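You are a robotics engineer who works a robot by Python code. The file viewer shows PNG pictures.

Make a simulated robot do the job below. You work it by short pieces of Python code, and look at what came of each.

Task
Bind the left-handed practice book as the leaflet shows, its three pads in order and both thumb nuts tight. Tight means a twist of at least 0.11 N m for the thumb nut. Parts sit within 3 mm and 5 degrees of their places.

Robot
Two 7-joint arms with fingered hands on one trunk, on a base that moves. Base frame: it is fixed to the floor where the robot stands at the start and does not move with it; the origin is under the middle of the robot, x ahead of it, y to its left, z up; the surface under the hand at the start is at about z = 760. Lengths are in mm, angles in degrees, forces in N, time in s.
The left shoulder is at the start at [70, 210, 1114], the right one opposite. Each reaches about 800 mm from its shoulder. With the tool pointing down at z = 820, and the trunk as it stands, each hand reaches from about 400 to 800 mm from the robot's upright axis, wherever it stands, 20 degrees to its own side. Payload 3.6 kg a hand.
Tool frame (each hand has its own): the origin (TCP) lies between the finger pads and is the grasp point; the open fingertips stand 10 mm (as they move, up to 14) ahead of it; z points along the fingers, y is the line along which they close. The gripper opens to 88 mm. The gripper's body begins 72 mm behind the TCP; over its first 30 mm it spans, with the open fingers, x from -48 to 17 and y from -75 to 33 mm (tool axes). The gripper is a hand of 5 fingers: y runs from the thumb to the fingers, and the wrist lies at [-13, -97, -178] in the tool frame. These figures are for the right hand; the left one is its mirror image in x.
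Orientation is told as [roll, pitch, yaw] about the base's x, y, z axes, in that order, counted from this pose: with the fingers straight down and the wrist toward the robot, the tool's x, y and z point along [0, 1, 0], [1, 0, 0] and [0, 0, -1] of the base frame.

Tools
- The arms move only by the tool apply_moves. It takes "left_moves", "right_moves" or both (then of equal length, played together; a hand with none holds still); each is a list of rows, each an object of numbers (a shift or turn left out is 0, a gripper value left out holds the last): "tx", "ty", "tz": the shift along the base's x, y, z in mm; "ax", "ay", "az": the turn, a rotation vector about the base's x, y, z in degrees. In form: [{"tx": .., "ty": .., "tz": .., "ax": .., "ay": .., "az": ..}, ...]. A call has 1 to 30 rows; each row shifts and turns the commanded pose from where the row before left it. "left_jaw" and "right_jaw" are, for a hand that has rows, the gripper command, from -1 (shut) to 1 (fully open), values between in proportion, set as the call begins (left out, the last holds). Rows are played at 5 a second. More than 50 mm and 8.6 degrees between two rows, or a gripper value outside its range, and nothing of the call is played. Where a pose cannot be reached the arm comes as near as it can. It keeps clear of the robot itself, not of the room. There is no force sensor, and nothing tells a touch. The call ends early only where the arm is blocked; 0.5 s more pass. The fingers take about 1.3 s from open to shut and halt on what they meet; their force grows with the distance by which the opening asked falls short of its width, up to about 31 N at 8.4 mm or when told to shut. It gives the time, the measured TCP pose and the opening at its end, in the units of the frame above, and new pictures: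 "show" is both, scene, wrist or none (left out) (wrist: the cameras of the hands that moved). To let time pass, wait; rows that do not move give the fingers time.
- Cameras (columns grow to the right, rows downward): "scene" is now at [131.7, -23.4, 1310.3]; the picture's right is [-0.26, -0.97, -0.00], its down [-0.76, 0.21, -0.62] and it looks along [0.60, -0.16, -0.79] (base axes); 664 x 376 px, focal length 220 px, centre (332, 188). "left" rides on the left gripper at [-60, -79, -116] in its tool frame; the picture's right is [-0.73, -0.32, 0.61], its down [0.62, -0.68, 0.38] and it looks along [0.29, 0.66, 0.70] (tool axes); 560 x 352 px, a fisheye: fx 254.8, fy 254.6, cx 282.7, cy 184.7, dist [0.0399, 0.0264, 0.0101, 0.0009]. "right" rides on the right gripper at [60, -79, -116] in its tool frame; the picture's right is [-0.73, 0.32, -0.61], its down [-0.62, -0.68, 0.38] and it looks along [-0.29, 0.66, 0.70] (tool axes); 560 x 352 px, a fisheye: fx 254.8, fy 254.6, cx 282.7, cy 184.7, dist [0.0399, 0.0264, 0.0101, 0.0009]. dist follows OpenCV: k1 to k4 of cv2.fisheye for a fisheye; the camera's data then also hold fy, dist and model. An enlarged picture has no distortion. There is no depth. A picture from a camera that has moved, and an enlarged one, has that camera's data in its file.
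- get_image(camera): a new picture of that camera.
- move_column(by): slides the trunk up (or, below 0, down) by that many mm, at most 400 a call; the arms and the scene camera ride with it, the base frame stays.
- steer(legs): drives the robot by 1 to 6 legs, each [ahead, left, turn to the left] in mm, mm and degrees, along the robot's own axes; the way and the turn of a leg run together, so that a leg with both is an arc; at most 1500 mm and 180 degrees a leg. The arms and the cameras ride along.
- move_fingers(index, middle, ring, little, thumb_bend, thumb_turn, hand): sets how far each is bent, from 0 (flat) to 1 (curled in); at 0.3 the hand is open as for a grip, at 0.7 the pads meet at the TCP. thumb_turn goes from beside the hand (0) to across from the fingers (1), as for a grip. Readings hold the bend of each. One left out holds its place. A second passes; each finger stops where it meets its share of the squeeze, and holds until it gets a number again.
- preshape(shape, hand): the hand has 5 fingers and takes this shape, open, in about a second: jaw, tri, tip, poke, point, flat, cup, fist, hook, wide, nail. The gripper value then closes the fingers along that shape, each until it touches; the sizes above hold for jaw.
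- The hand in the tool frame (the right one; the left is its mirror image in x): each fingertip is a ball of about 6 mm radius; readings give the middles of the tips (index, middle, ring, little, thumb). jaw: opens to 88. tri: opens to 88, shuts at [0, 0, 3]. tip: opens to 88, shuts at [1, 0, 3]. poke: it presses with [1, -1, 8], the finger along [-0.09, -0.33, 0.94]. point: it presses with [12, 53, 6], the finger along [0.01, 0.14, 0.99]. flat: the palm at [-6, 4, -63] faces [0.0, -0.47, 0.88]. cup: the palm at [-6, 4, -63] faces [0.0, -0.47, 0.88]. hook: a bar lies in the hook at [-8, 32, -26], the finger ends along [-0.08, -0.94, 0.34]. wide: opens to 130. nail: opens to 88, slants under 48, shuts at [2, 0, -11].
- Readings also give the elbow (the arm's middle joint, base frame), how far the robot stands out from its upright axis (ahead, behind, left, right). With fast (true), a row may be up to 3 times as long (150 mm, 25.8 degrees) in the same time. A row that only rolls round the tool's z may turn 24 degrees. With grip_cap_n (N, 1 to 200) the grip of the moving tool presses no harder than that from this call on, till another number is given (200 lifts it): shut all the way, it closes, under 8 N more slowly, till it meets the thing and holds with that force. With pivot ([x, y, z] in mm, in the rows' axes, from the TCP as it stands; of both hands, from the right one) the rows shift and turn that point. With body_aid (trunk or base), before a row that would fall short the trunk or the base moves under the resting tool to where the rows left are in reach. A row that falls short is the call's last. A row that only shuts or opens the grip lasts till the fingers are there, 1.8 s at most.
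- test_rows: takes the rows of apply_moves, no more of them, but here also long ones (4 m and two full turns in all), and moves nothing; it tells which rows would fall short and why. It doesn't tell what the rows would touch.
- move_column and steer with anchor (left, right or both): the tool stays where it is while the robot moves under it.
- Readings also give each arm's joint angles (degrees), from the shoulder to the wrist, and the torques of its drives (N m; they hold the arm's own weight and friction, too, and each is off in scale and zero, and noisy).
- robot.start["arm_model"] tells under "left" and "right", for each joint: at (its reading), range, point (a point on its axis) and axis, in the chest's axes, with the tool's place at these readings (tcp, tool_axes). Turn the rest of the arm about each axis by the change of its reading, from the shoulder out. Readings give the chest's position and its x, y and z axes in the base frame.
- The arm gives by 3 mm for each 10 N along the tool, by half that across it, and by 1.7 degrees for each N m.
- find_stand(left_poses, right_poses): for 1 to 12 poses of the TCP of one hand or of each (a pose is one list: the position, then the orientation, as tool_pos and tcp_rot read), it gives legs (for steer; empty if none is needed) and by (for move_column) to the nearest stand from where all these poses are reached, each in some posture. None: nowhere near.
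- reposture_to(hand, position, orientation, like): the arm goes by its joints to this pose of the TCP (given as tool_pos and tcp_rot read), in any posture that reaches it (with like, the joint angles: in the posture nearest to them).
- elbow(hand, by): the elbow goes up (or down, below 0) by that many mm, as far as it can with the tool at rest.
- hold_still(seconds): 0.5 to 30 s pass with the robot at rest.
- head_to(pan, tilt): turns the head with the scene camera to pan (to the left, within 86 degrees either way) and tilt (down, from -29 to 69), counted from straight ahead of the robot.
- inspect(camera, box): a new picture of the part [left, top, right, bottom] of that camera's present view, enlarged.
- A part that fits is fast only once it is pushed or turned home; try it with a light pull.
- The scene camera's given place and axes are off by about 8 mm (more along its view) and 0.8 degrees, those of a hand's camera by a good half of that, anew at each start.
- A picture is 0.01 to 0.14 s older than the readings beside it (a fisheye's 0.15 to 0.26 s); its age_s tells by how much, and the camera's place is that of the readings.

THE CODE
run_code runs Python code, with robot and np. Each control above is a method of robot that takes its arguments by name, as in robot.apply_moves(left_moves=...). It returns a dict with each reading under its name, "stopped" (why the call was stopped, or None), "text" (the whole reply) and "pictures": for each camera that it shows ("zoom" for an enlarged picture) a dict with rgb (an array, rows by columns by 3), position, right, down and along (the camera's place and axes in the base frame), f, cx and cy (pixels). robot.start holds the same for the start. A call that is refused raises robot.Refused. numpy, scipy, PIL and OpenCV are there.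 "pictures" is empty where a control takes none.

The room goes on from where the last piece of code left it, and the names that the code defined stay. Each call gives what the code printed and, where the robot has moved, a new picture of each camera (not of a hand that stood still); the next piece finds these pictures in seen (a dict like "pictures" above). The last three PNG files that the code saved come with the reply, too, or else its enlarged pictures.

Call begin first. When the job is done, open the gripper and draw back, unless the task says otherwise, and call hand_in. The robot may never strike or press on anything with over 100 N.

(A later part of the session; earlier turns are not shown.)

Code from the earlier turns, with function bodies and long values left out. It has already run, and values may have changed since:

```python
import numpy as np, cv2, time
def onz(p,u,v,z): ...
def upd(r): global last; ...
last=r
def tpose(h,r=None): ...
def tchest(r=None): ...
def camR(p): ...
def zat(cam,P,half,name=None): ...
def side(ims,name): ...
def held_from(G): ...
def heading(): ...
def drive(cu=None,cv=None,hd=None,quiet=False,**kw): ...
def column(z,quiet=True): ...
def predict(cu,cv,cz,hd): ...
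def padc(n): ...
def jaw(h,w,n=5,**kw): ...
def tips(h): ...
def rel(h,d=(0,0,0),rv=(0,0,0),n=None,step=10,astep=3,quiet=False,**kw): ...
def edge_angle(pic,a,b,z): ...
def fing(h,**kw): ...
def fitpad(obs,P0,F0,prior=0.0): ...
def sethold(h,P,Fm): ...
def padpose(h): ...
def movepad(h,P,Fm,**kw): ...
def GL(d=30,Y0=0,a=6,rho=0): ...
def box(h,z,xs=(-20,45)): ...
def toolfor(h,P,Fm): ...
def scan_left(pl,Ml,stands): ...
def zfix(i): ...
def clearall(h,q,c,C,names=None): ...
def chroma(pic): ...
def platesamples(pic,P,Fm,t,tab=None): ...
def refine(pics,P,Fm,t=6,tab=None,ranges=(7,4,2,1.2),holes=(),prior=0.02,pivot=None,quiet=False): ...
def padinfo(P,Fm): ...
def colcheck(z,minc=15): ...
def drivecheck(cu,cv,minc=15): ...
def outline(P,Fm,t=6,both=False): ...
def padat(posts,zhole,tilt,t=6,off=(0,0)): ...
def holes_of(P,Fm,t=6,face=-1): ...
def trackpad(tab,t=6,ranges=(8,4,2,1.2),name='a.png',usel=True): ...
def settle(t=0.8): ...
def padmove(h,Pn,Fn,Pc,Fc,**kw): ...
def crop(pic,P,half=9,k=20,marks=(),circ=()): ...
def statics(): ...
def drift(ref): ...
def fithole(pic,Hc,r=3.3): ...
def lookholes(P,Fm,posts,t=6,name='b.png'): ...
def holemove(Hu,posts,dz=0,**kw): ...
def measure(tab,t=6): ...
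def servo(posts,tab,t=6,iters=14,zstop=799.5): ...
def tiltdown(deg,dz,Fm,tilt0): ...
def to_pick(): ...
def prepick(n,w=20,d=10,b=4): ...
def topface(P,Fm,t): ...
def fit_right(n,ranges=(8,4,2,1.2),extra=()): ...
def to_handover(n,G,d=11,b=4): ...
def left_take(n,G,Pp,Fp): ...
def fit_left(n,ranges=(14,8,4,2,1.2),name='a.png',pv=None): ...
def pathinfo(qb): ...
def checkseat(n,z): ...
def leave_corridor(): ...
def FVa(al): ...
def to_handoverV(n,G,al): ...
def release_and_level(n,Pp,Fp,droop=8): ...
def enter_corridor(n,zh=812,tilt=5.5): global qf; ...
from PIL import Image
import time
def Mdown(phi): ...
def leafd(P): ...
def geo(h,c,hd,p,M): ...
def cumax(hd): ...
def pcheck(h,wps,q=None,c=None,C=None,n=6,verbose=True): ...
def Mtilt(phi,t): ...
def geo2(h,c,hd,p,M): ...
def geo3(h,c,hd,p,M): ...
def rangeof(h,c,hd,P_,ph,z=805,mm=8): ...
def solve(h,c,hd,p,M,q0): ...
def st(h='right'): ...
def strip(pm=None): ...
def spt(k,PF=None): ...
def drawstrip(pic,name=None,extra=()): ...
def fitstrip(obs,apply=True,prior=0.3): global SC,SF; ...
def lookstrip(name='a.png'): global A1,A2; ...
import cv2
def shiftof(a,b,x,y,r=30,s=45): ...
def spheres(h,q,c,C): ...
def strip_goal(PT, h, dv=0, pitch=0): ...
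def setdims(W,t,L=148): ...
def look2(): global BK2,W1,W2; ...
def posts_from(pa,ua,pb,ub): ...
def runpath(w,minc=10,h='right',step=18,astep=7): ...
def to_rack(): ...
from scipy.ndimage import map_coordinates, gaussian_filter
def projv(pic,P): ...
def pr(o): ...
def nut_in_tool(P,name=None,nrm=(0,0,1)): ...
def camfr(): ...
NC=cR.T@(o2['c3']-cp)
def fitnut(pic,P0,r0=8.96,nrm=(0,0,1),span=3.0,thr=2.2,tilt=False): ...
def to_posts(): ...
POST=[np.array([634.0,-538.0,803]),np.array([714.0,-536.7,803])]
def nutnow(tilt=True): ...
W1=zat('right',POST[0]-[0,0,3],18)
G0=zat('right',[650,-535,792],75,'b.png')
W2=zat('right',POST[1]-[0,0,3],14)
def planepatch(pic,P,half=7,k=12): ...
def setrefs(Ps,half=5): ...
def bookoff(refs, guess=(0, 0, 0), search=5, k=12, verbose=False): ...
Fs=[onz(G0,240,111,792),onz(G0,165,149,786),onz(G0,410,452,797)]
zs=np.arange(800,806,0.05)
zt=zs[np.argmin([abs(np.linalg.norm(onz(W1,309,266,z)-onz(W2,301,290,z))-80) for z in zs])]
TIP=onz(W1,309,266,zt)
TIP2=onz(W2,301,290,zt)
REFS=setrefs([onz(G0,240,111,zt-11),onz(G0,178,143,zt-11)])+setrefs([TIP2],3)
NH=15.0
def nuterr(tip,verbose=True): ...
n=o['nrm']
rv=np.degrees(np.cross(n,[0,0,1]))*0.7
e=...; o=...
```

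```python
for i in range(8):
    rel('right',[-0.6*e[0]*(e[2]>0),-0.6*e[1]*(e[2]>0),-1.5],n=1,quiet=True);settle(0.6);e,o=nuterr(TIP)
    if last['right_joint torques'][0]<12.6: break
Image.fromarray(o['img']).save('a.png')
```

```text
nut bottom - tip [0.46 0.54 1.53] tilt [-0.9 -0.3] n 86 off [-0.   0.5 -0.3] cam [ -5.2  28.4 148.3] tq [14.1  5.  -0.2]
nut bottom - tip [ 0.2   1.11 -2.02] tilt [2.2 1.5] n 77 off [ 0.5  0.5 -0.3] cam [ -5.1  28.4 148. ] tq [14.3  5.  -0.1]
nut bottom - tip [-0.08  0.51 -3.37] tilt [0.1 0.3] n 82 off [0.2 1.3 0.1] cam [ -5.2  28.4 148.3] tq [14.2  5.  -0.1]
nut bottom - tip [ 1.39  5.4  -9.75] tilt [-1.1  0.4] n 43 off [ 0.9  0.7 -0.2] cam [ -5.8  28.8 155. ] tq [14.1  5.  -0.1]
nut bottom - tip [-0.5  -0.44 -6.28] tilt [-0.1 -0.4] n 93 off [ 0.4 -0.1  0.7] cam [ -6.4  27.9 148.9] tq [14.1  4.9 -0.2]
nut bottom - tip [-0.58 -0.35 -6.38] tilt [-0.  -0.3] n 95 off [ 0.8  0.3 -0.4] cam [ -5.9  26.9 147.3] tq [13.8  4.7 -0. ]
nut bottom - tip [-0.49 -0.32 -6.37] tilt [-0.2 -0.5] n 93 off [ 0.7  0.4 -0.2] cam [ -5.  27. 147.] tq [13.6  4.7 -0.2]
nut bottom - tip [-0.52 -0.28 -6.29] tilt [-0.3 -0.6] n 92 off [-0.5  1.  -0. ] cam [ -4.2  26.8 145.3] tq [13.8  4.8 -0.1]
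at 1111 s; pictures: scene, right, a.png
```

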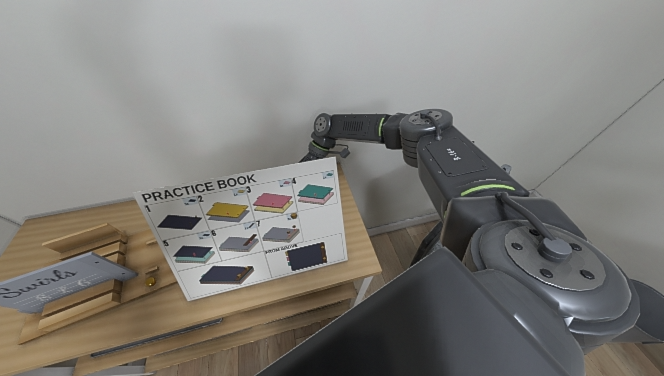

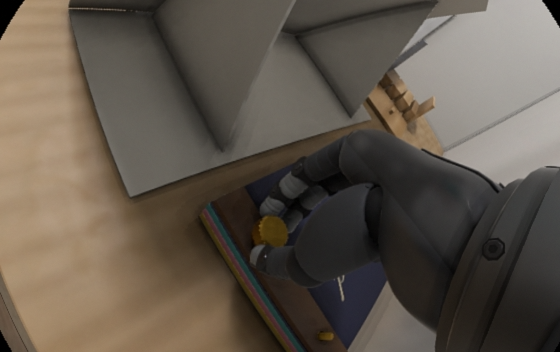

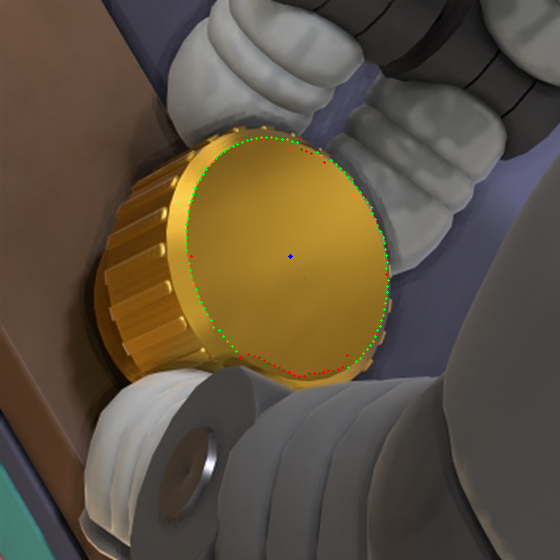

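```python
NT=np.array([-0.3,-0.2,-1.3])      # where the nut's top should be in the tool frame
NPOS=[o['c3'].copy()]
def phi(): 
    M=tpose('right')[1];return float(np.degrees(np.arctan2(M[1,1],M[0,1])))
def seenut(P=None):
    P=NPOS[0] if P is None else P
    z_=zat('right',P,20);o=fitnut(z_,P)
    if o is not None: o['pic']=z_
    return o
def clr():
    c,C=tchest();v=clearall('right',last['right_joint angles'],c,C);return {k:x for k,x in v.items() if x[0]<30}
def report(tag=''):
    o=seenut();off=bookoff(REFS,BOFF[0],search=6)
    if off is not None: BOFF[0]=off*[1,1,0]
    p,M=tpose('right')
    if o is not None and o['n']>40: NPOS[0]=o['c3'].copy()
    print(tag,'phi %.0f'%phi(),'nut in tool',(M.T@(NPOS[0]-p)).round(1),'n',o and o['n'],'top-tip',None if off is None else (NPOS[0]-TIP-off).round(2),'book',None if off is None else off.round(1),'w',last['right_grip_width'],'q',np.round(last['right_joint angles']).astype(int).tolist(),clr())
    return o
BOFF=[np.zeros(3)]
jaw('right',27,n=4);rel('right',[0,0,7],n=2,quiet=True);settle(0.5);report('open')
p,M=tpose('right');d=NPOS[0]-M@NT-p;rel('right',d,n=1,quiet=True);settle(0.5);report('centred')
upd(robot.apply_moves(right_moves=[{}]*5,right_jaw=-1,grip_cap_n=10));ims=[report('shut')['img']]
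for i in range(3):
    rel('right',[0,0,-0.5],[0,0,-18],n=4,quiet=True);settle(0.5);ims.append(report('turn')['img'])
side(ims[:2],'a.png');side(ims[2:],'b.png')
```

```text
right width 24.2 [[7.8, 19.0, 3.1], [-7.3, 19.8, 3.5], [-21.0, -5.9, -45.7], [-31.0, -8.2, -51.5], [0.3, -19.8, 2.7]]
open phi 118 nut in tool [ 1.3 -1.2  2.3] n 115 top-tip [-0.54 -0.64  8.88] book [0.9 0.8 0.2] w 24.2 q [75, 39, -98, 60, 129, -68, -96] {'wall': (29, 'wrist')}
centred phi 118 nut in tool [ 1.1  1.1 -1.2] n 112 top-tip [-0.61 -0.54  8.77] book [1.  0.7 0.2] w 24.2 q [74, 39, -98, 59, 129, -68, -97] {'wall': (28, 'wrist')}
shut phi 118 nut in tool [ 0.8  1.  -1.4] n 76 top-tip [-0.57 -0.57  8.77] book [0.9 0.7 0.2] w 10.2 q [74, 39, -98, 59, 129, -68, -97] {'wall': (29, 'wrist')}
turn phi 100 nut in tool [-0.3  0.4 -1.4] n 76 top-tip [1.12 0.31 7.31] book [-1.5 -0.9  2. ] w 11.3 q [76, 46, -102, 71, 128, -52, -79] {}
turn phi 82 nut in tool [ 0.8  0.8 -1.9] n 73 top-tip [-0.04 -0.66  8.35] book [-0.6  0.1  0. ] w 11.8 q [78, 50, -107, 80, 122, -36, -58] {}
no match [0.58, 0.57, -0.08]
turn phi 64 nut in tool [ 1.7  1.1 -2.3] n 72 top-tip None book None w 11.8 q [89, 50, -123, 89, 108, -20, -24] {'leaf': (25, 'cam')}
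at 1122 s; pictures: scene, right, a.png, b.png
```

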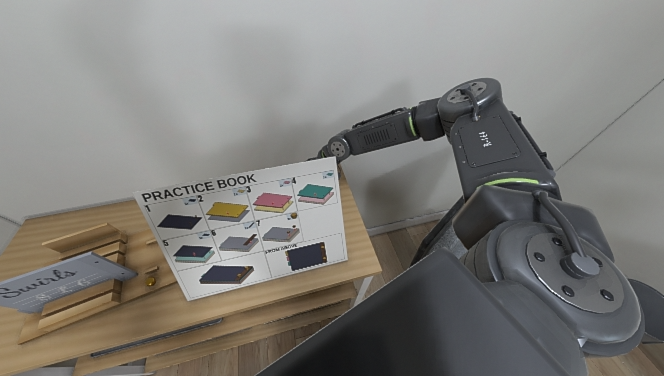

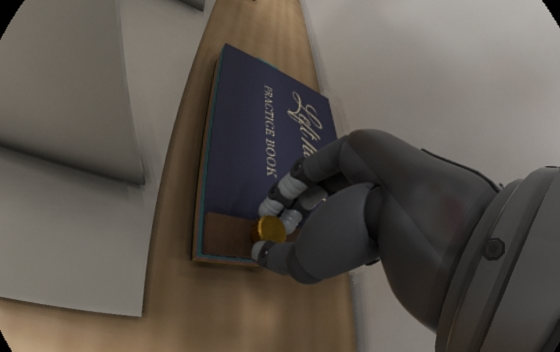

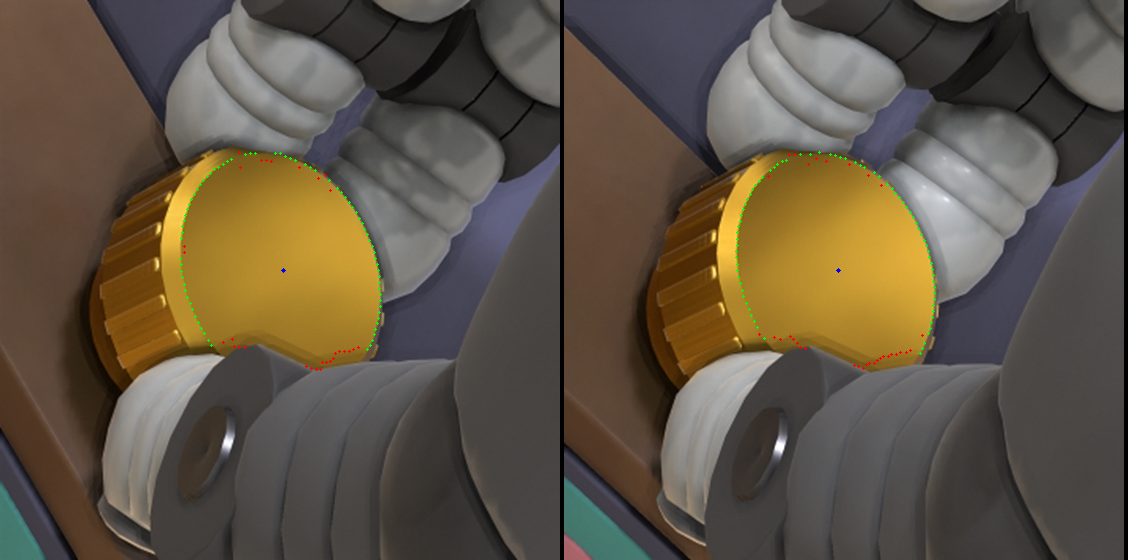

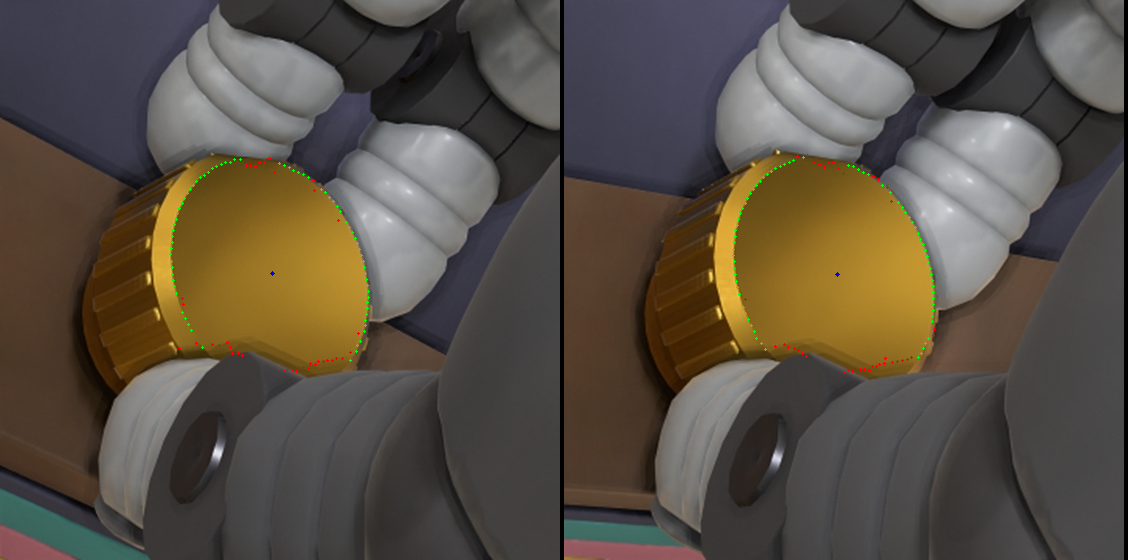

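```python
LOG=[]
def rollto(f,dz=0,astep=6):
    a=f-phi();return rel('right',[0,0,dz],[0,0,a],astep=astep,quiet=True)
def centre(tol=0.9,tries=2,tag='c'):
    for i in range(tries):
        o=seenut();p,M=tpose('right')
        if o is None or o['n']<40: raise Exception('nut not seen')
        NPOS[0]=o['c3'].copy();d=NPOS[0]-M@NT-p
        if np.linalg.norm(d)>8: raise Exception('nut far off '+str(d))
        if np.abs(d).max()<tol: break
        rel('right',d,n=1,quiet=True);settle(0.5)
def stroke(fhi,flo,cap=10,dz=-0.4,verbose=True):
    upd(robot.apply_moves(right_moves=[{}]*3,right_jaw=26/44-1))
    rollto(fhi,dz=-dz);settle(0.5);centre();o=report('at')
    upd(robot.apply_moves(right_moves=[{}]*4,right_jaw=-1,grip_cap_n=cap))
    r=rollto(flo,dz=dz,astep=4.5)
    if r['stopped']: raise Exception(r['stopped'])
    print('   end %.0f'%phi(),np.round(last['right_joint angles']).astype(int).tolist(),clr(),'w',last['right_grip_width'],'t',last['time'])
    return o
for i in range(3): o=stroke(118,60)
Image.fromarray(o['img']).save('a.png')
```

```text
at phi 118 nut in tool [-0.7 -0.7 -1.1] n 110 top-tip [-0.44 -0.6   8.72] book [0.6 0.2 0.4] w 24.4 q [74, 40, -98, 60, 129, -67, -96] {}
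   end 60 [91, 50, -126, 91, 101, -17, -13] {'leaf': (21, 'cam')} w 10.7 t 1133.6
at phi 118 nut in tool [-0.6 -0.1 -1.2] n 113 top-tip [-0.4  -0.65  8.61] book [ 2.2 -0.3  0.2] w 24.3 q [73, 39, -97, 58, 129, -68, -97] {'wall': (29, 'wrist')}
   end 60 [90, 50, -126, 91, 100, -18, -12] {'leaf': (22, 'cam')} w 11.8 t 1144.8
at phi 118 nut in tool [ 0.   0.9 -1.3] n 114 top-tip [-0.32 -0.53  8.27] book [ 2.6 -0.2 -0.1] w 25.2 q [74, 39, -97, 58, 128, -68, -97] {'wall': (27, 'wrist')}
   end 60 [87, 51, -121, 90, 97, -20, -12] {'leaf': (24, 'cam')} w 14.0 t 1157.3
at 1157 s; pictures: scene, right, a.png
```

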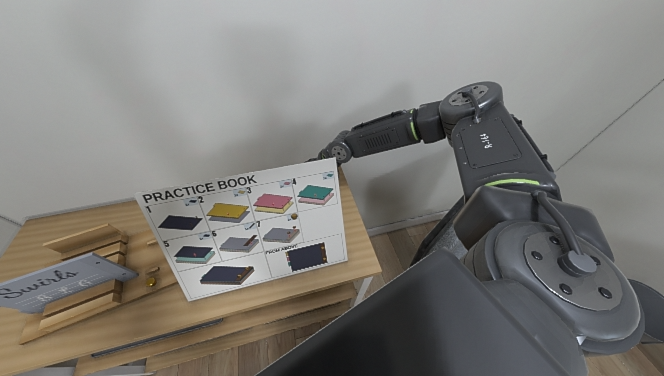

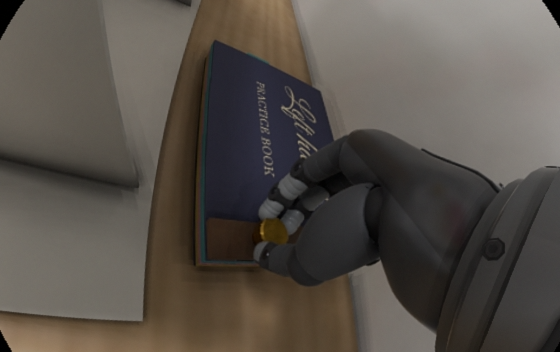

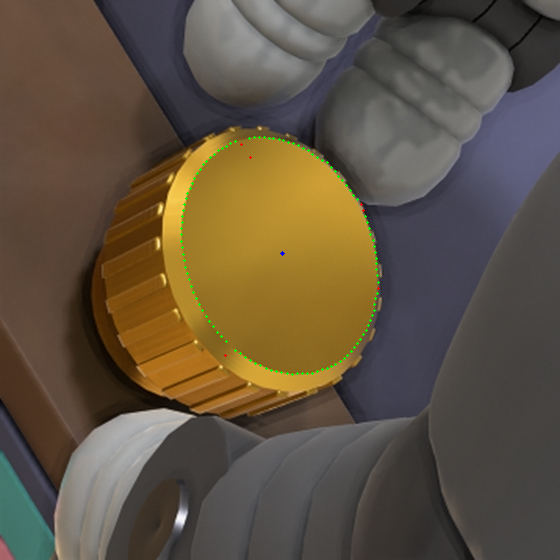

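```python
rollto(60)
p,M=tpose('right');dB=np.array([-14,-28,0.])
m1,e1,_=pcheck('right',[(p+dB,M)])
for P_,fs in ((POST[0]+[2.6,0,0]+dB,(60,50,45,90,120,130)),(POST[1]+[2.6,0,0]+dB,(80,70,50,20,10,0))):
    print();pcheck('right',[(P_+[0,0,6],Mdown(f)) for f in fs])
```

```text
[ 623. -567.  809.] [  87.   57. -122.   93.   98.  -19.  -15.] elb [ 424. -838. 1151.] {'leaf': (20, 'cam')}
worst {'leaf': (19, 'cam')} err 0.0

[ 623. -566.  809.] [  88.   56. -123.   94.   94.  -19.  -12.] elb [ 426. -836. 1154.] {'leaf': (18, 'cam')}
[ 623. -566.  809.] [  86.   57. -121.   98.   67.  -21.   22.] elb [ 421. -842. 1149.] {'leaf': (8, 'cam')}
[ 623. -566.  809.] [  83.   58. -116.  100.   57.  -25.   34.] elb [ 418. -845. 1141.] {'leaf': (6, 'cam')}
[ 623. -566.  809.] [ 72.  54. -98.  80. 120. -45. -68.] elb [ 425. -826. 1108.] {}
[ 623. -566.  809.] [ 71.  44. -94.  63. 125. -69. -99.] elb [ 447. -780. 1096.] {'wall': (40, 'wrist')}
[ 623. -566.  809.] [  72.   40.  -95.   58.  125.  -76. -107.] elb [ 455. -761. 1094.] {'wall': (27, 'wrist')}
worst {'leaf': (6, 'cam'), 'wall': (27, 'wrist')} err 0.03

[ 703. -565.  809.] [ 72.  43. -96.  56. 127. -48. -71.] elb [ 451. -773. 1098.] {'wall': (12, 'hand')}
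[ 703. -565.  809.] [  74.   46. -101.   64.  123.  -39.  -57.] elb [ 447. -787. 1107.] {'wall': (17, 'hand')}
[ 703. -565.  809.] [  84.   47. -118.   75.  106.  -21.  -16.] elb [ 449. -795. 1140.] {'wall': (22, 'fing')}
[ 703. -565.  809.] [  83.   48. -115.   85.   49.  -34.   62.] elb [ 448. -797. 1136.] {'leaf': (27, 'fore'), 'wall': (27, 'hand')}
[ 703. -565.  809.] [  81.   47. -112.   86.   44.  -42.   75.] elb [ 449. -793. 1130.] {'leaf': (14, 'fore'), 'wall': (29, 'hand')}
[ 703. -565.  809.] [  80.   45. -111.   86.   41.  -50.   85.] elb [ 452. -784. 1126.] {'leaf': (3, 'fore'), 'wall': (31, 'hand')}
worst {'leaf': (3, 'fore'), 'wall': (12, 'hand')} err 0.03
at 1158 s; pictures: scene
```

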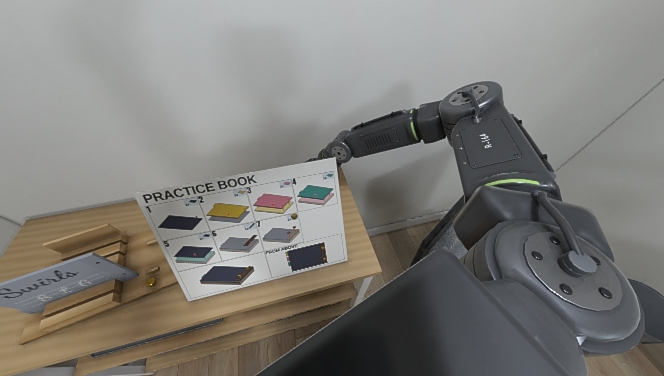

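```python
upd(robot.apply_moves(right_moves=[{}]*3,right_jaw=-1,grip_cap_n=15));st();tq0=np.array(last['right_joint torques'])
rel('right',dB/2,n=8,quiet=True);st();G1=zat('right',[660,-470,786],130,'a.png')
rel('right',dB/2,n=8,quiet=True);st();settle(0.5);G2=zat('right',[660,-480,786],130,'b.png')
NPOS[0]=NPOS[0]+dB;o=seenut();print(pr(o));Image.fromarray(o['img']).save('c.png')
```

```text
[ 636.8 -541.2  809.9] tq [12.9  1.2  6.4  0.2  0.   0.7  0. ] tips [[8.1, 12.2, 2.4], [1.2, -12.6, 1.5]]
[ 630.3 -553.9  810.7] tq [12.1  1.9  6.3  0.2  0.   0.3 -0. ] tips [[7.6, 12.3, 2.7], [1.2, -12.6, 1.5]]
[ 623.5 -565.8  810.8] tq [12.3  2.   5.7  0.6 -0.1  0.3  0. ] tips [[7.7, 10.7, 3.5], [-1.1, -11.7, 2.2]]
([624.83, -566.47, 810.34], np.float64(8.975), 48, [624.68, -566.54, 810.54])
at 1163 s; pictures: scene, right, a.png, b.png, c.png
```

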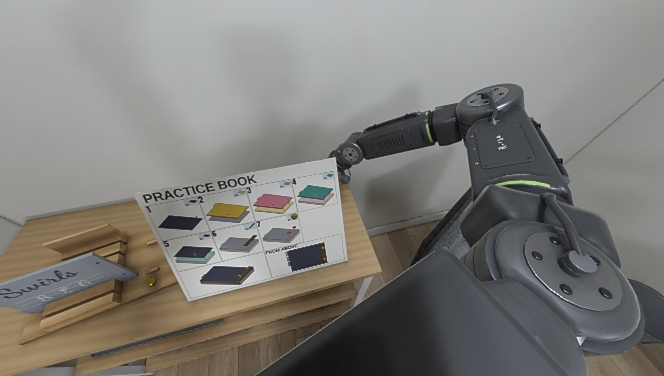

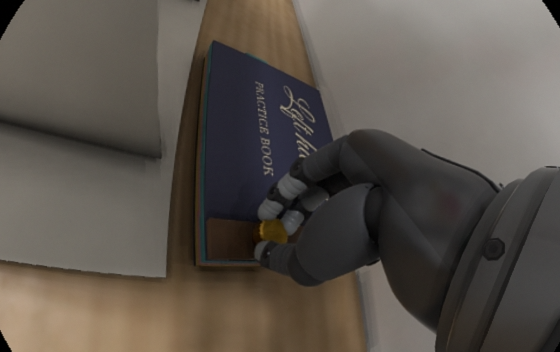

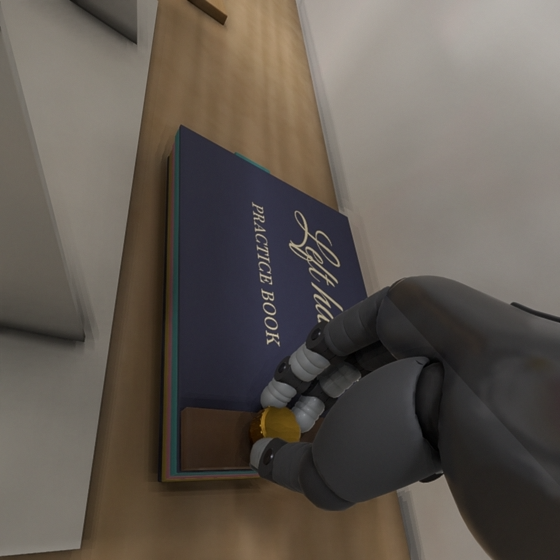

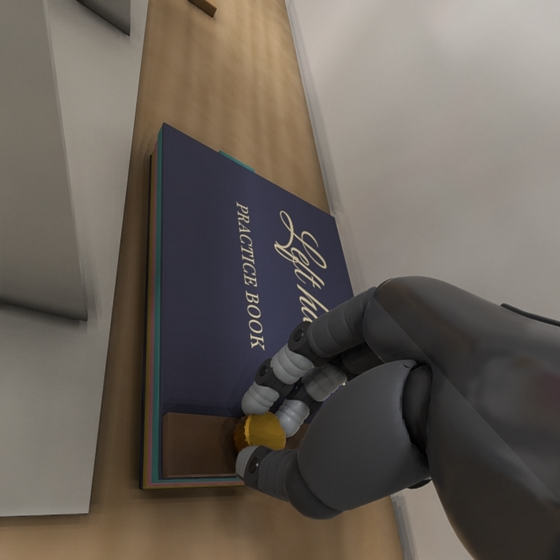

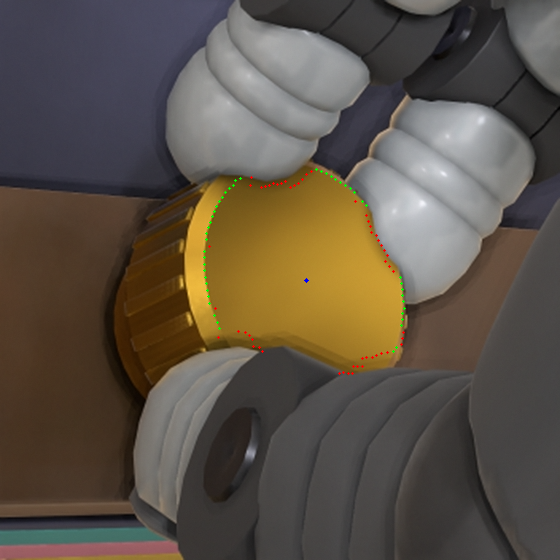

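```python
NPOS[0]=o['c3'].copy();BOFF[0]=(NPOS[0]-TIP)*[1,1,0]+[0.4,0.6,0];NT=np.array([0,0,-2.3])
def stroke(fhi,flo,cap=8,dz=-0.3,bias=(0,0)):
    upd(robot.apply_moves(right_moves=[{}]*3,right_jaw=25/44-1))
    rollto(fhi,dz=-dz,astep=7);settle(0.5);centre(tol=1.1,tries=1);o=seenut();off=bookoff(REFS,BOFF[0],search=6)
    if off is not None: BOFF[0]=off*[1,1,0]
    if o is not None and o['n']>40: NPOS[0]=o['c3'].copy()
    hgt=None if off is None else round(float((NPOS[0]-TIP-off)[2]),2);cl0=clr();p,M=tpose('right');nt=M.T@(NPOS[0]-p)
    upd(robot.apply_moves(right_moves=[{}]*4,right_jaw=-1,grip_cap_n=cap))
    r=rel('right',[bias[0],bias[1],dz],[0,0,flo-phi()],astep=5,quiet=True)
    if r['stopped']: raise Exception(r['stopped'])
    LOG.append(hgt);cl1=clr()
    print(len(LOG),'h',hgt,'pos',NPOS[0].round(1),'nt',nt.round(1),'end %.0f'%phi(),'q3',round(last['right_joint angles'][2]),cl0,cl1,'w',last['right_grip_width'],'t',round(last['time']))
    if min([x[0] for x in list(cl0.values())+list(cl1.values())]+[99])<8: raise Exception('near')
    return o
for i in range(6): o=stroke(122,62,bias=(-0.5,0))
Image.fromarray(o['img']).save('a.png')
```

```text
1 h 8.93 pos [ 625.5 -566.5  810.7] nt [-0.1  1.  -3.6] end 62 q3 -123 {} {'leaf': (22, 'cam')} w 13.5 t 1175
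2 h 8.69 pos [ 625.9 -567.   809.9] nt [ 0.8  0.1 -3.5] end 62 q3 -121 {} {'leaf': (23, 'cam')} w 14.0 t 1186
3 h 8.63 pos [ 625.6 -566.9  810. ] nt [-0.4 -0.  -3.3] end 62 q3 -123 {} {'leaf': (22, 'cam')} w 13.1 t 1195
4 h 8.27 pos [ 626.6 -565.6  810.1] nt [ 0.6  0.5 -2.1] end 62 q3 -122 {} {'leaf': (24, 'cam')} w 12.5 t 1206
5 h 8.16 pos [ 627.6 -564.7  809.8] nt [-0.8 -0.4 -1.4] end 62 q3 -121 {} {'leaf': (23, 'cam')} w 12.9 t 1215
6 h 8.18 pos [ 626.7 -566.1  809.8] nt [-1.4 -0.4 -3.4] end 62 q3 -120 {} {'leaf': (25, 'cam')} w 14.0 t 1226
at 1226 s; pictures: scene, right, a.png
```

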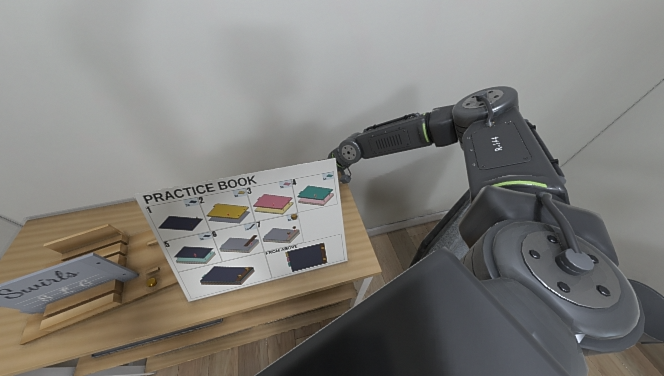

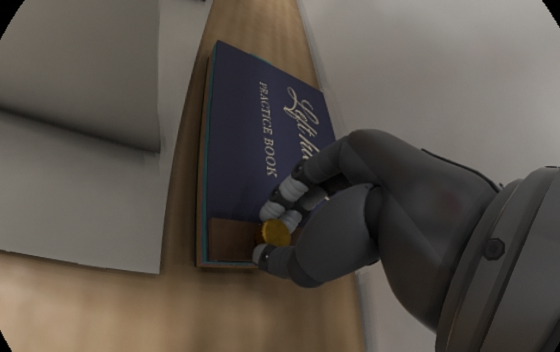

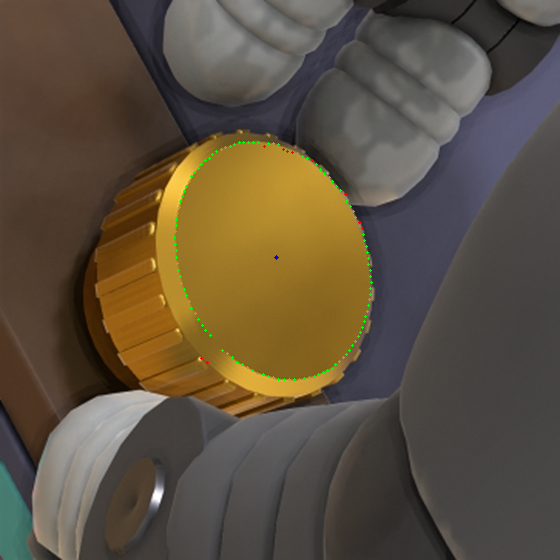

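```python
def bookyaw(P=None,half=16,show=None):
    P=YP[0]+NPOS[0]*[1,1,0] if P is None else P
    pic=zat('right',P,26);k=8;im=planepatch(pic,P,half,k)
    g=[gaussian_filter(im[:,:,c_],1.5) for c_ in range(3)]
    gu=np.stack([np.gradient(x,axis=0) for x in g],-1);gv=np.stack([np.gradient(x,axis=1) for x in g],-1)
    # project along candidate directions, keep the sharpest profile
    n=im.shape[0];U,V=np.meshgrid(np.arange(n)-n/2,np.arange(n)-n/2,indexing='ij');mk=(U**2+V**2<(n/2-3)**2)
    angs=np.arange(-14,14.01,0.1);sc=[]
    gvm=np.clip(gv[mk],-4,4);Um,Vm=U[mk],V[mk]
    for a in angs:
        t=Vm*np.cos(np.radians(a))-Um*np.sin(np.radians(a))+n;i=t.astype(int);fr_=t-i
        sc.append(sum(((np.bincount(i,gvm[:,c_]*(1-fr_),2*n+1)+np.bincount(i+1,gvm[:,c_]*fr_,2*n+1))**2).sum() for c_ in range(3)))
    if show: Image.fromarray(im.astype(np.uint8)).save(show)
    return round(float(angs[int(np.argmax(sc))]),1)
YP=[np.array([-20,-2,788.])]
print(phi(),bookyaw(show='a.png'))
YAW=[bookyaw()]
def stroke(fhi,flo,cap=8,dz=-0.3,bias=(0,0),parts=3,stopyaw=1.6):
    upd(robot.apply_moves(right_moves=[{}]*3,right_jaw=25/44-1))
    rollto(fhi,dz=-dz,astep=7);settle(0.5);centre(tol=1.1,tries=1);o=seenut();off=bookoff(REFS,BOFF[0],search=6) if REFS else None
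    if off is not None: BOFF[0]=off*[1,1,0]
    if o is not None and o['n']>40: NPOS[0]=o['c3'].copy()
    hgt=None if off is None else round(float((NPOS[0]-TIP-off)[2]),2);cl0=clr();p,M=tpose('right');nt=M.T@(NPOS[0]-p);ys=[bookyaw()]
    upd(robot.apply_moves(right_moves=[{}]*4,right_jaw=-1,grip_cap_n=cap))
    a=(flo-phi())/parts;seated=False
    for i in range(parts):
        r=rel('right',np.array([bias[0],bias[1],dz])/parts,[0,0,a],astep=5,quiet=True)
        if r['stopped']: raise Exception(r['stopped'])
        ys.append(bookyaw())
        if ys[-1]<ys[0]-stopyaw: seated=True;break
    LOG.append(hgt);cl1=clr()
    print(len(LOG),'h',hgt,'pos',NPOS[0].round(1),'nt',nt.round(1),'end %.0f'%phi(),'yaw',ys,{k:v[0] for k,v in {**cl0,**cl1}.items()},'t',round(last['time']))
    if min([x[0] for x in list(cl0.values())+list(cl1.values())]+[99])<8: raise Exception('near')
    return o,seated
t0=time.time()
for i in range(7):
    o,seated=stroke(122,62,bias=(-0.7,-0.2),parts=2)
    if seated: break
print(time.time()-t0);bookyaw(show='b.png');Image.fromarray(o['img']).save('c.png')
```

```text
62.099999999999994 2.8
7 h 7.99 pos [ 627.8 -568.1  809.5] nt [-0.7 -0.3 -1.2] end 62 yaw [2.8, 2.5, 2.6] {'leaf': 24} t 1237
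8 h 7.97 pos [ 628.1 -567.6  810.3] nt [ 0.1 -1.3  0. ] end 62 yaw [2.7, 2.1, 2.3] {'leaf': 24} t 1249
9 h 7.93 pos [ 628.4 -567.5  809.9] nt [-1.1  0.4 -3.3] end 62 yaw [2.6, 1.8, 2.5] {'leaf': 25} t 1260
10 h 7.79 pos [ 629.2 -568.2  809.6] nt [-0.5  0.9 -3.4] end 62 yaw [2.9, 2.1, 2.9] {'leaf': 27} t 1272
11 h 7.93 pos [ 630.8 -568.8  810.5] nt [-0.1  0.9 -1.1] end 63 yaw [3.1, 3.4, 3.2] {'wall': 29, 'leaf': 27} t 1283
12 h 7.8 pos [ 630.1 -570.1  809.7] nt [ 0.8 -0.5 -2.6] end 62 yaw [3.3, 2.4, 2.7] {'wall': 29, 'leaf': 27} t 1294
13 h 7.28 pos [ 630.2 -567.9  808.6] nt [-0.2 -0.9 -2.8] end 62 yaw [3.0, 2.3, 2.8] {'leaf': 26} t 1304
373.0913128852844
at 1304 s; pictures: scene, a.png, b.png, c.png
```

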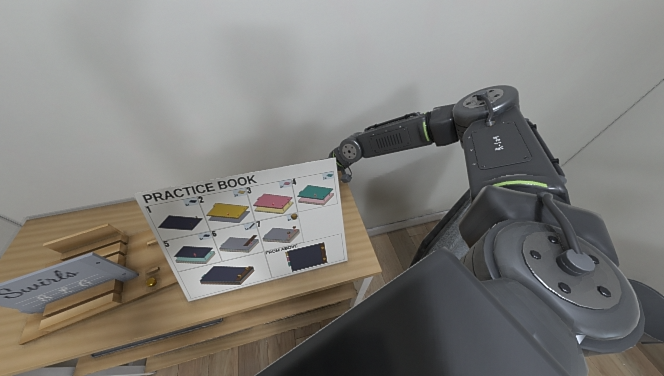

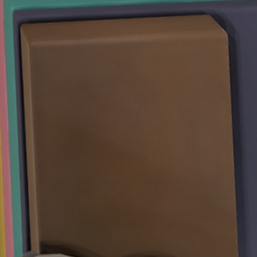

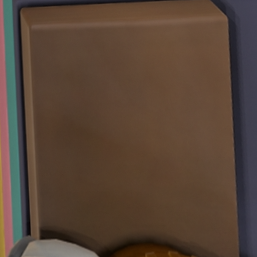

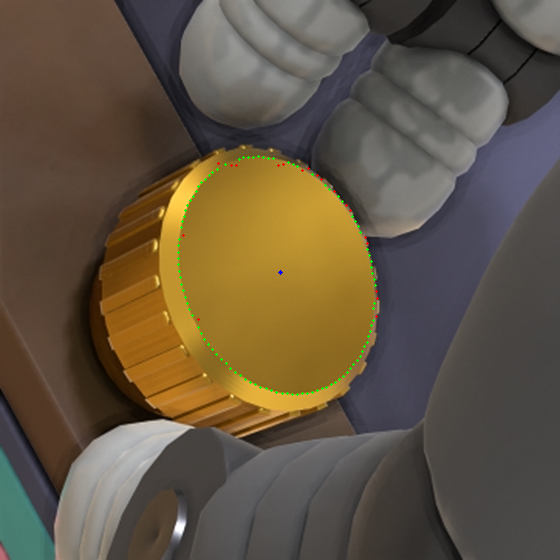

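```python
def stroke(fhi,flo,cap=8,dz=-0.2,home=None,parts=2,stopyaw=1.7,meas=True,b0=(-1.2,0)):
    upd(robot.apply_moves(right_moves=[{}]*3,right_jaw=25/44-1))
    rollto(fhi,dz=-dz,astep=7);settle(0.5)
    o=seenut();p,M=tpose('right')
    if o is None or o['n']<40: raise Exception('nut not seen')
    NPOS[0]=o['c3'].copy();d=NPOS[0]-M@NT-p
    if np.linalg.norm(d)>8: raise Exception('nut far off '+str(d))
    off=bookoff(REFS,BOFF[0],search=6) if (REFS and meas) else None
    if off is not None: BOFF[0]=off*[1,1,0]
    hgt=None if off is None else round(float((NPOS[0]-TIP-off)[2]),2);cl0=clr();ys=[bookyaw()]
    if np.abs(d).max()>1.0: rel('right',d*0.8,n=1,quiet=True)
    upd(robot.apply_moves(right_moves=[{}]*4,right_jaw=-1,grip_cap_n=cap))
    bias=np.array(b0,float)+(0 if home is None else np.clip(0.25*(np.array(home)-NPOS[0][:2]),-1.2,1.2))
    a=(flo-phi())/parts;seated=False
    for i in range(parts):
        r=rel('right',np.array([bias[0],bias[1],dz])/parts,[0,0,a],astep=5,quiet=True)
        if r['stopped']: raise Exception(r['stopped'])
        ys.append(bookyaw())
        if ys[-1]<ys[0]-stopyaw: seated=True;break
    LOG.append(hgt);cl1=clr()
    print(len(LOG),'h',hgt,'pos',NPOS[0].round(1),'d',d.round(1),'end %.0f'%phi(),'yaw',ys,{k:v[0] for k,v in {**cl0,**cl1}.items()},'t',round(last['time']))
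    if min([x[0] for x in list(cl0.values())+list(cl1.values())]+[99])<8: raise Exception('near')
    return o,seated
t0=time.time()
for i in range(9):
    o,seated=stroke(122,62,home=(622,-566),meas=(i%2==0))
    if seated: break
print(time.time()-t0);Image.fromarray(o['img']).save('c.png')
```

```text
14 h 7.39 pos [ 629.4 -569.6  809.3] d [ 1.4 -0.9  1.4] end 62 yaw [2.9, 2.3, 2.3] {'leaf': 25} t 1315
15 h None pos [ 629.5 -568.7  808.1] d [ 3.4 -0.1 -1.7] end 62 yaw [3.0, 2.7, 2.9] {'leaf': 27} t 1326
16 h 7.11 pos [ 628.6 -568.9  809.5] d [ 1.3 -1.1  1.4] end 62 yaw [2.7, 2.3, 2.1] {'leaf': 24} t 1336
17 h None pos [ 627.4 -569.   808.4] d [ 2.4 -1.3 -0.3] end 62 yaw [2.5, 2.4, 1.8] {'leaf': 24} t 1348
18 h 6.56 pos [ 626.1 -569.3  807.9] d [-0.  -2.7  1.8] end 62 yaw [2.1, 1.7, 1.2] {'leaf': 22} t 1360
19 h None pos [ 623.7 -568.3  808.9] d [ 1.5  0.5 -1.8] end 62 yaw [1.2, -0.4, 1.1] {'leaf': 22} t 1371
20 h 6.27 pos [ 623.4 -568.7  807.6] d [ 0.6 -1.3 -0.2] end 63 yaw [1.2, 1.0, 1.1] {'leaf': 21} t 1382
21 h None pos [ 623.7 -568.2  808. ] d [ 2.1 -1.1 -1.1] end 92 yaw [1.3, -0.4] {} t 1390
354.67565536499023
at 1390 s; pictures: scene, right, c.png
```

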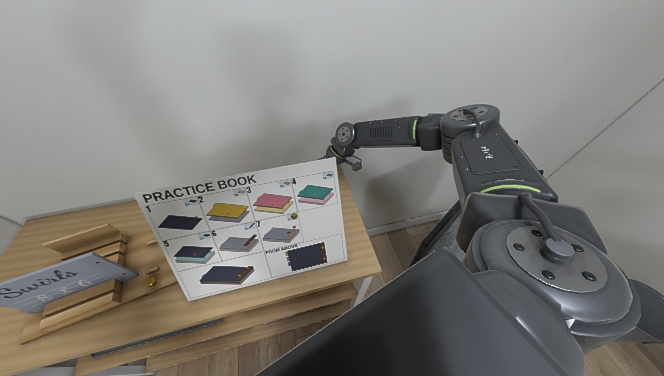

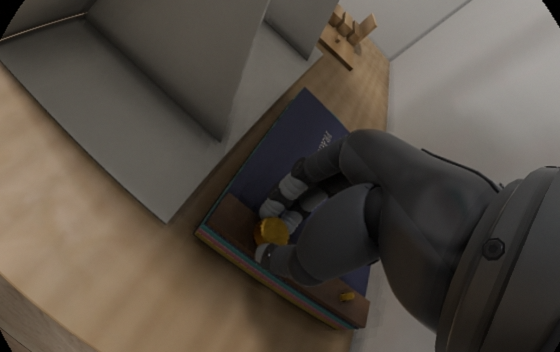

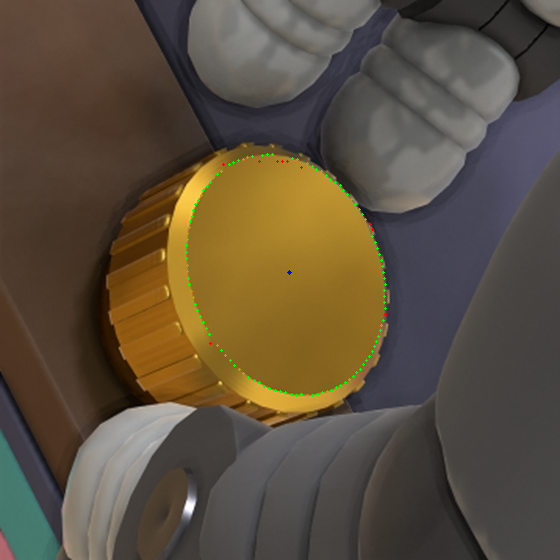

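```python
rollto(77,astep=5);print(bookyaw());rollto(62,astep=5);y_=bookyaw();print(y_)
if y_>-1:
    for i in range(9):
        o,seated=stroke(122,62,home=(622,-566),meas=(i%2==0),stopyaw=3)
        if seated: break
Image.fromarray(o['img']).save('c.png')
```

```text
0.5
0.6
22 h 6.49 pos [ 622.7 -569.3  807.8] d [1.8 1.  0.1] end 62 yaw [1.0, 0.4, 0.9] {'leaf': 22} t 1404
23 h None pos [ 624.8 -568.3  807.9] d [ 3.1 -1.9  1.2] end 62 yaw [1.5, 1.3, 2.0] {'leaf': 23} t 1415
24 h 6.6 pos [ 625.8 -568.7  808. ] d [ 2.3 -2.1  0.1] end 62 yaw [1.8, 1.6, 2.6] {'leaf': 21} t 1426
25 h None pos [ 628.3 -571.5  807.9] d [ 4.9 -2.8 -0.6] end 62 yaw [2.2, 1.6, 3.5] {'leaf': 23} t 1437
Traceback (most recent call last):
  File "code189", line 4, in <module>
    o,seated=stroke(122,62,home=(622,-566),meas=(i%2==0),stopyaw=3)
             ~~~~~~^^^^^^^^^^^^^^^^^^^^^^^^^^^^^^^^^^^^^^^^^^^^^^^^
  File "code188", line 8, in stroke
    if np.linalg.norm(d)>8: raise Exception('nut far off '+str(d))
                            ^^^^^^^^^^^^^^^^^^^^^^^^^^^^^^^^^^^^^^
Exception: nut far off [ 8.65 -2.48  0.17]
at 1442 s; pictures: scene, right, 2400_zoom.png, 2403_zoom.png, 2408_zoom.png
```

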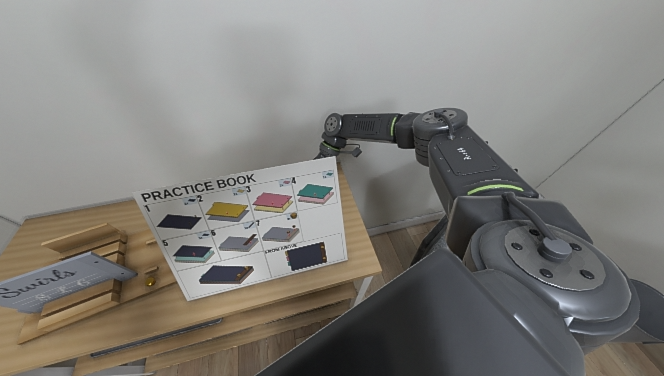

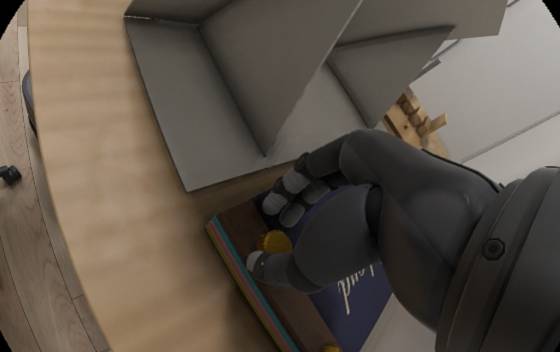

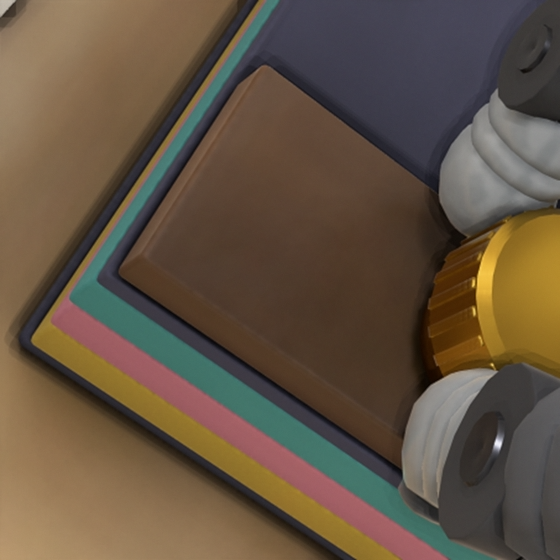

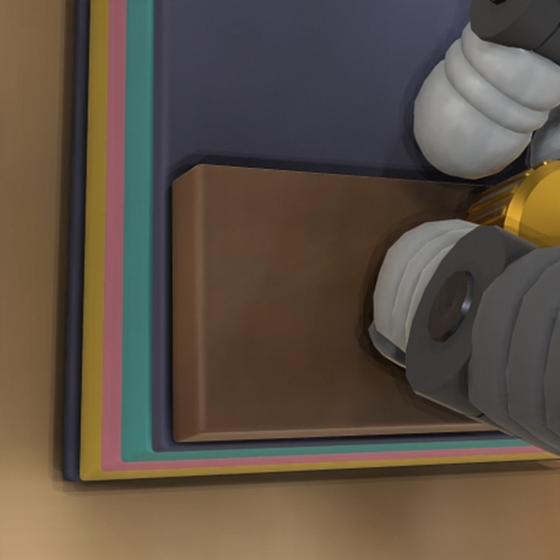

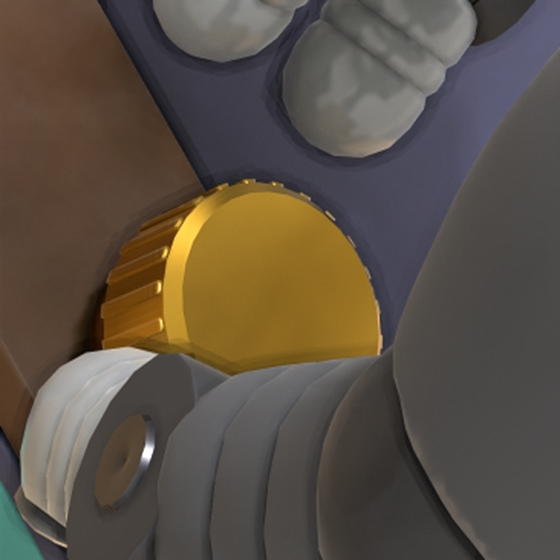

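```python
def knurl(pic,c_,N=None,R=10.1,zz=(3,4,5,6)):
    v=np.array(pic['position'])-c_;a0=np.arctan2(v[1],v[0]);a=a0+np.radians(np.arange(-55,25,0.25))
    im=pic['rgb'].astype(float).sum(2);s=0
    for z in zz:
        uv=projv(pic,c_+np.c_[R*np.cos(a),R*np.sin(a),-z+0*a]);s=s+map_coordinates(im,[uv[:,1],uv[:,0]],order=1)
    s=s-gaussian_filter(s,40);s*=np.hanning(len(s))
    if N is None: return [(n,round(abs((s*np.exp(-1j*n*a)).sum()))) for n in range(18,32)]
    z=(s*np.exp(-1j*N*a)).sum();return (-np.degrees(np.angle(z))/N)%(360/N)
rel('right',[0,0,14],n=3,quiet=True);jaw('right',30,n=3)
o=seenut();NPOS[0]=o['c3'].copy();p,M=tpose('right');d=NPOS[0]-M@NT-p;print(NPOS[0],d)
rel('right',d*[1,1,0],n=2,quiet=True);rel('right',d*[0,0,1],n=3,quiet=True);settle(0.5);centre(tol=0.8,tries=3)
o=report('open');print(knurl(o['pic'],o['c3']),bookyaw());Image.fromarray(o['img']).save('a.png')
```

```text
right width 30.3 [[7.3, 20.2, 3.1], [-6.4, 20.4, 2.9], [-21.5, -6.4, -46.2], [-30.0, -6.3, -52.2], [-1.0, -22.0, 1.6]]
[ 630.16 -570.99  807.7 ] [  8.37  -2.19 -12.7 ]
open phi 122 nut in tool [-0.1 -0.  -2.5] n 110 top-tip [-0.6  -1.34  6.8 ] book [ -2.3 -32.7  -0.9] w 30.3 q [74, 42, -100, 58, 130, -71, -103] {'wall': (29, 'wrist')}
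[(18, 1360), (19, 2078), (20, 2830), (21, 3470), (22, 3890), (23, 4034), (24, 3903), (25, 3550), (26, 3072), (27, 2584), (28, 2195), (29, 1945), (30, 1790), (31, 1643)] 3.2
at 1448 s; pictures: scene, right, a.png
```

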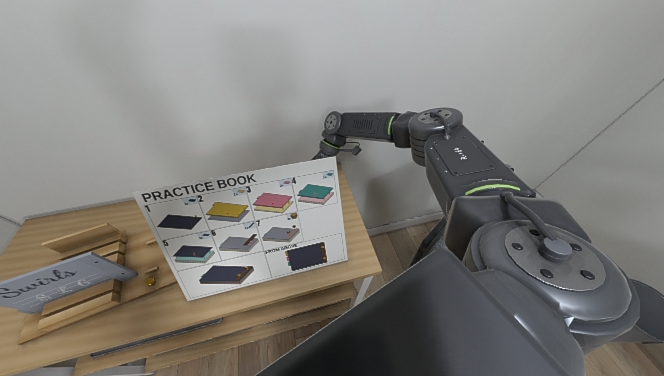

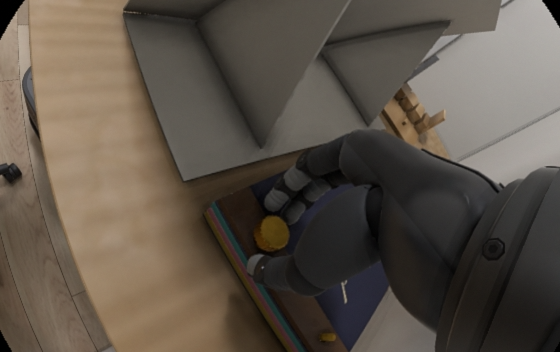

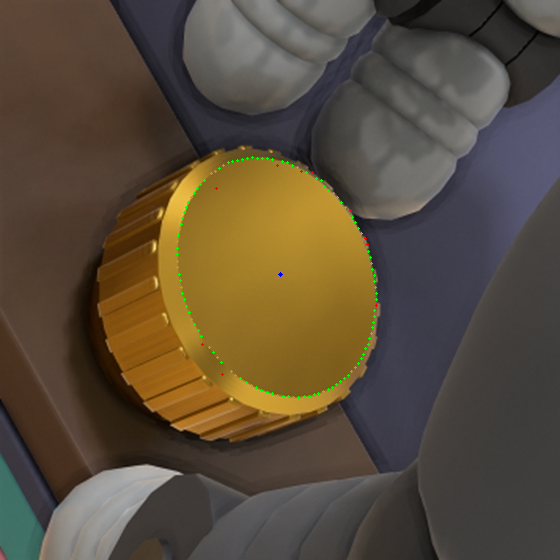

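```python
def kstate(tag=''):
    o=seenut()
    if o is None or o['n']<25: print(tag,'nut unseen');return None
    cam=np.array(o['pic']['position']);p,M=tpose('right');cp,cR=camfr()
    k=knurl(o['pic'],o['c3'],24)
    print(tag,'phi %.1f'%phi(),'knurl %.1f'%k,'rel hand %.1f'%((k-phi())%15),'book',bookyaw(),'cam',(cR.T@(o['c3']-cp)).round(1),'n',o['n'],'w',last['right_grip_width'],'tq7',last['right_joint torques'][6]);return o
kstate('open')
upd(robot.apply_moves(right_moves=[{}]*5,right_jaw=-1,grip_cap_n=15));settle(0.5);ims=[kstate('shut')['pic']['rgb']]
for i in range(4):
    rel('right',[0,0,0],[0,0,-5],n=2,quiet=True);settle(0.5);o=kstate()
ims.append(o['pic']['rgb']);side(ims,'a.png')
```

```text
open phi 121.5 knurl 7.3 rel hand 5.8 book 3.2 cam [ -3.5  27.3 147.4] n 108 w 30.3 tq7 -0.03
shut phi 121.5 knurl 7.4 rel hand 5.9 book 3.1 cam [ -3.6  27.4 147.4] n 82 w 14.5 tq7 -0.02
 phi 116.8 knurl 5.9 rel hand 9.1 book 3.1 cam [ -3.5  27.8 146.8] n 74 w 12.7 tq7 -0.01
 phi 111.4 knurl 13.4 rel hand 7.0 book 3.2 cam [ -2.9  28.2 146.6] n 68 w 13.1 tq7 -0.04
 phi 106.5 knurl 13.1 rel hand 11.6 book 3.3 cam [ -2.6  28.7 147.1] n 64 w 12.3 tq7 -0.06
 phi 101.7 knurl 11.5 rel hand 14.8 book 3.5 cam [ -2.5  28.6 147.4] n 65 w 12.5 tq7 -0.04
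at 1456 s; pictures: scene, right, a.png
```

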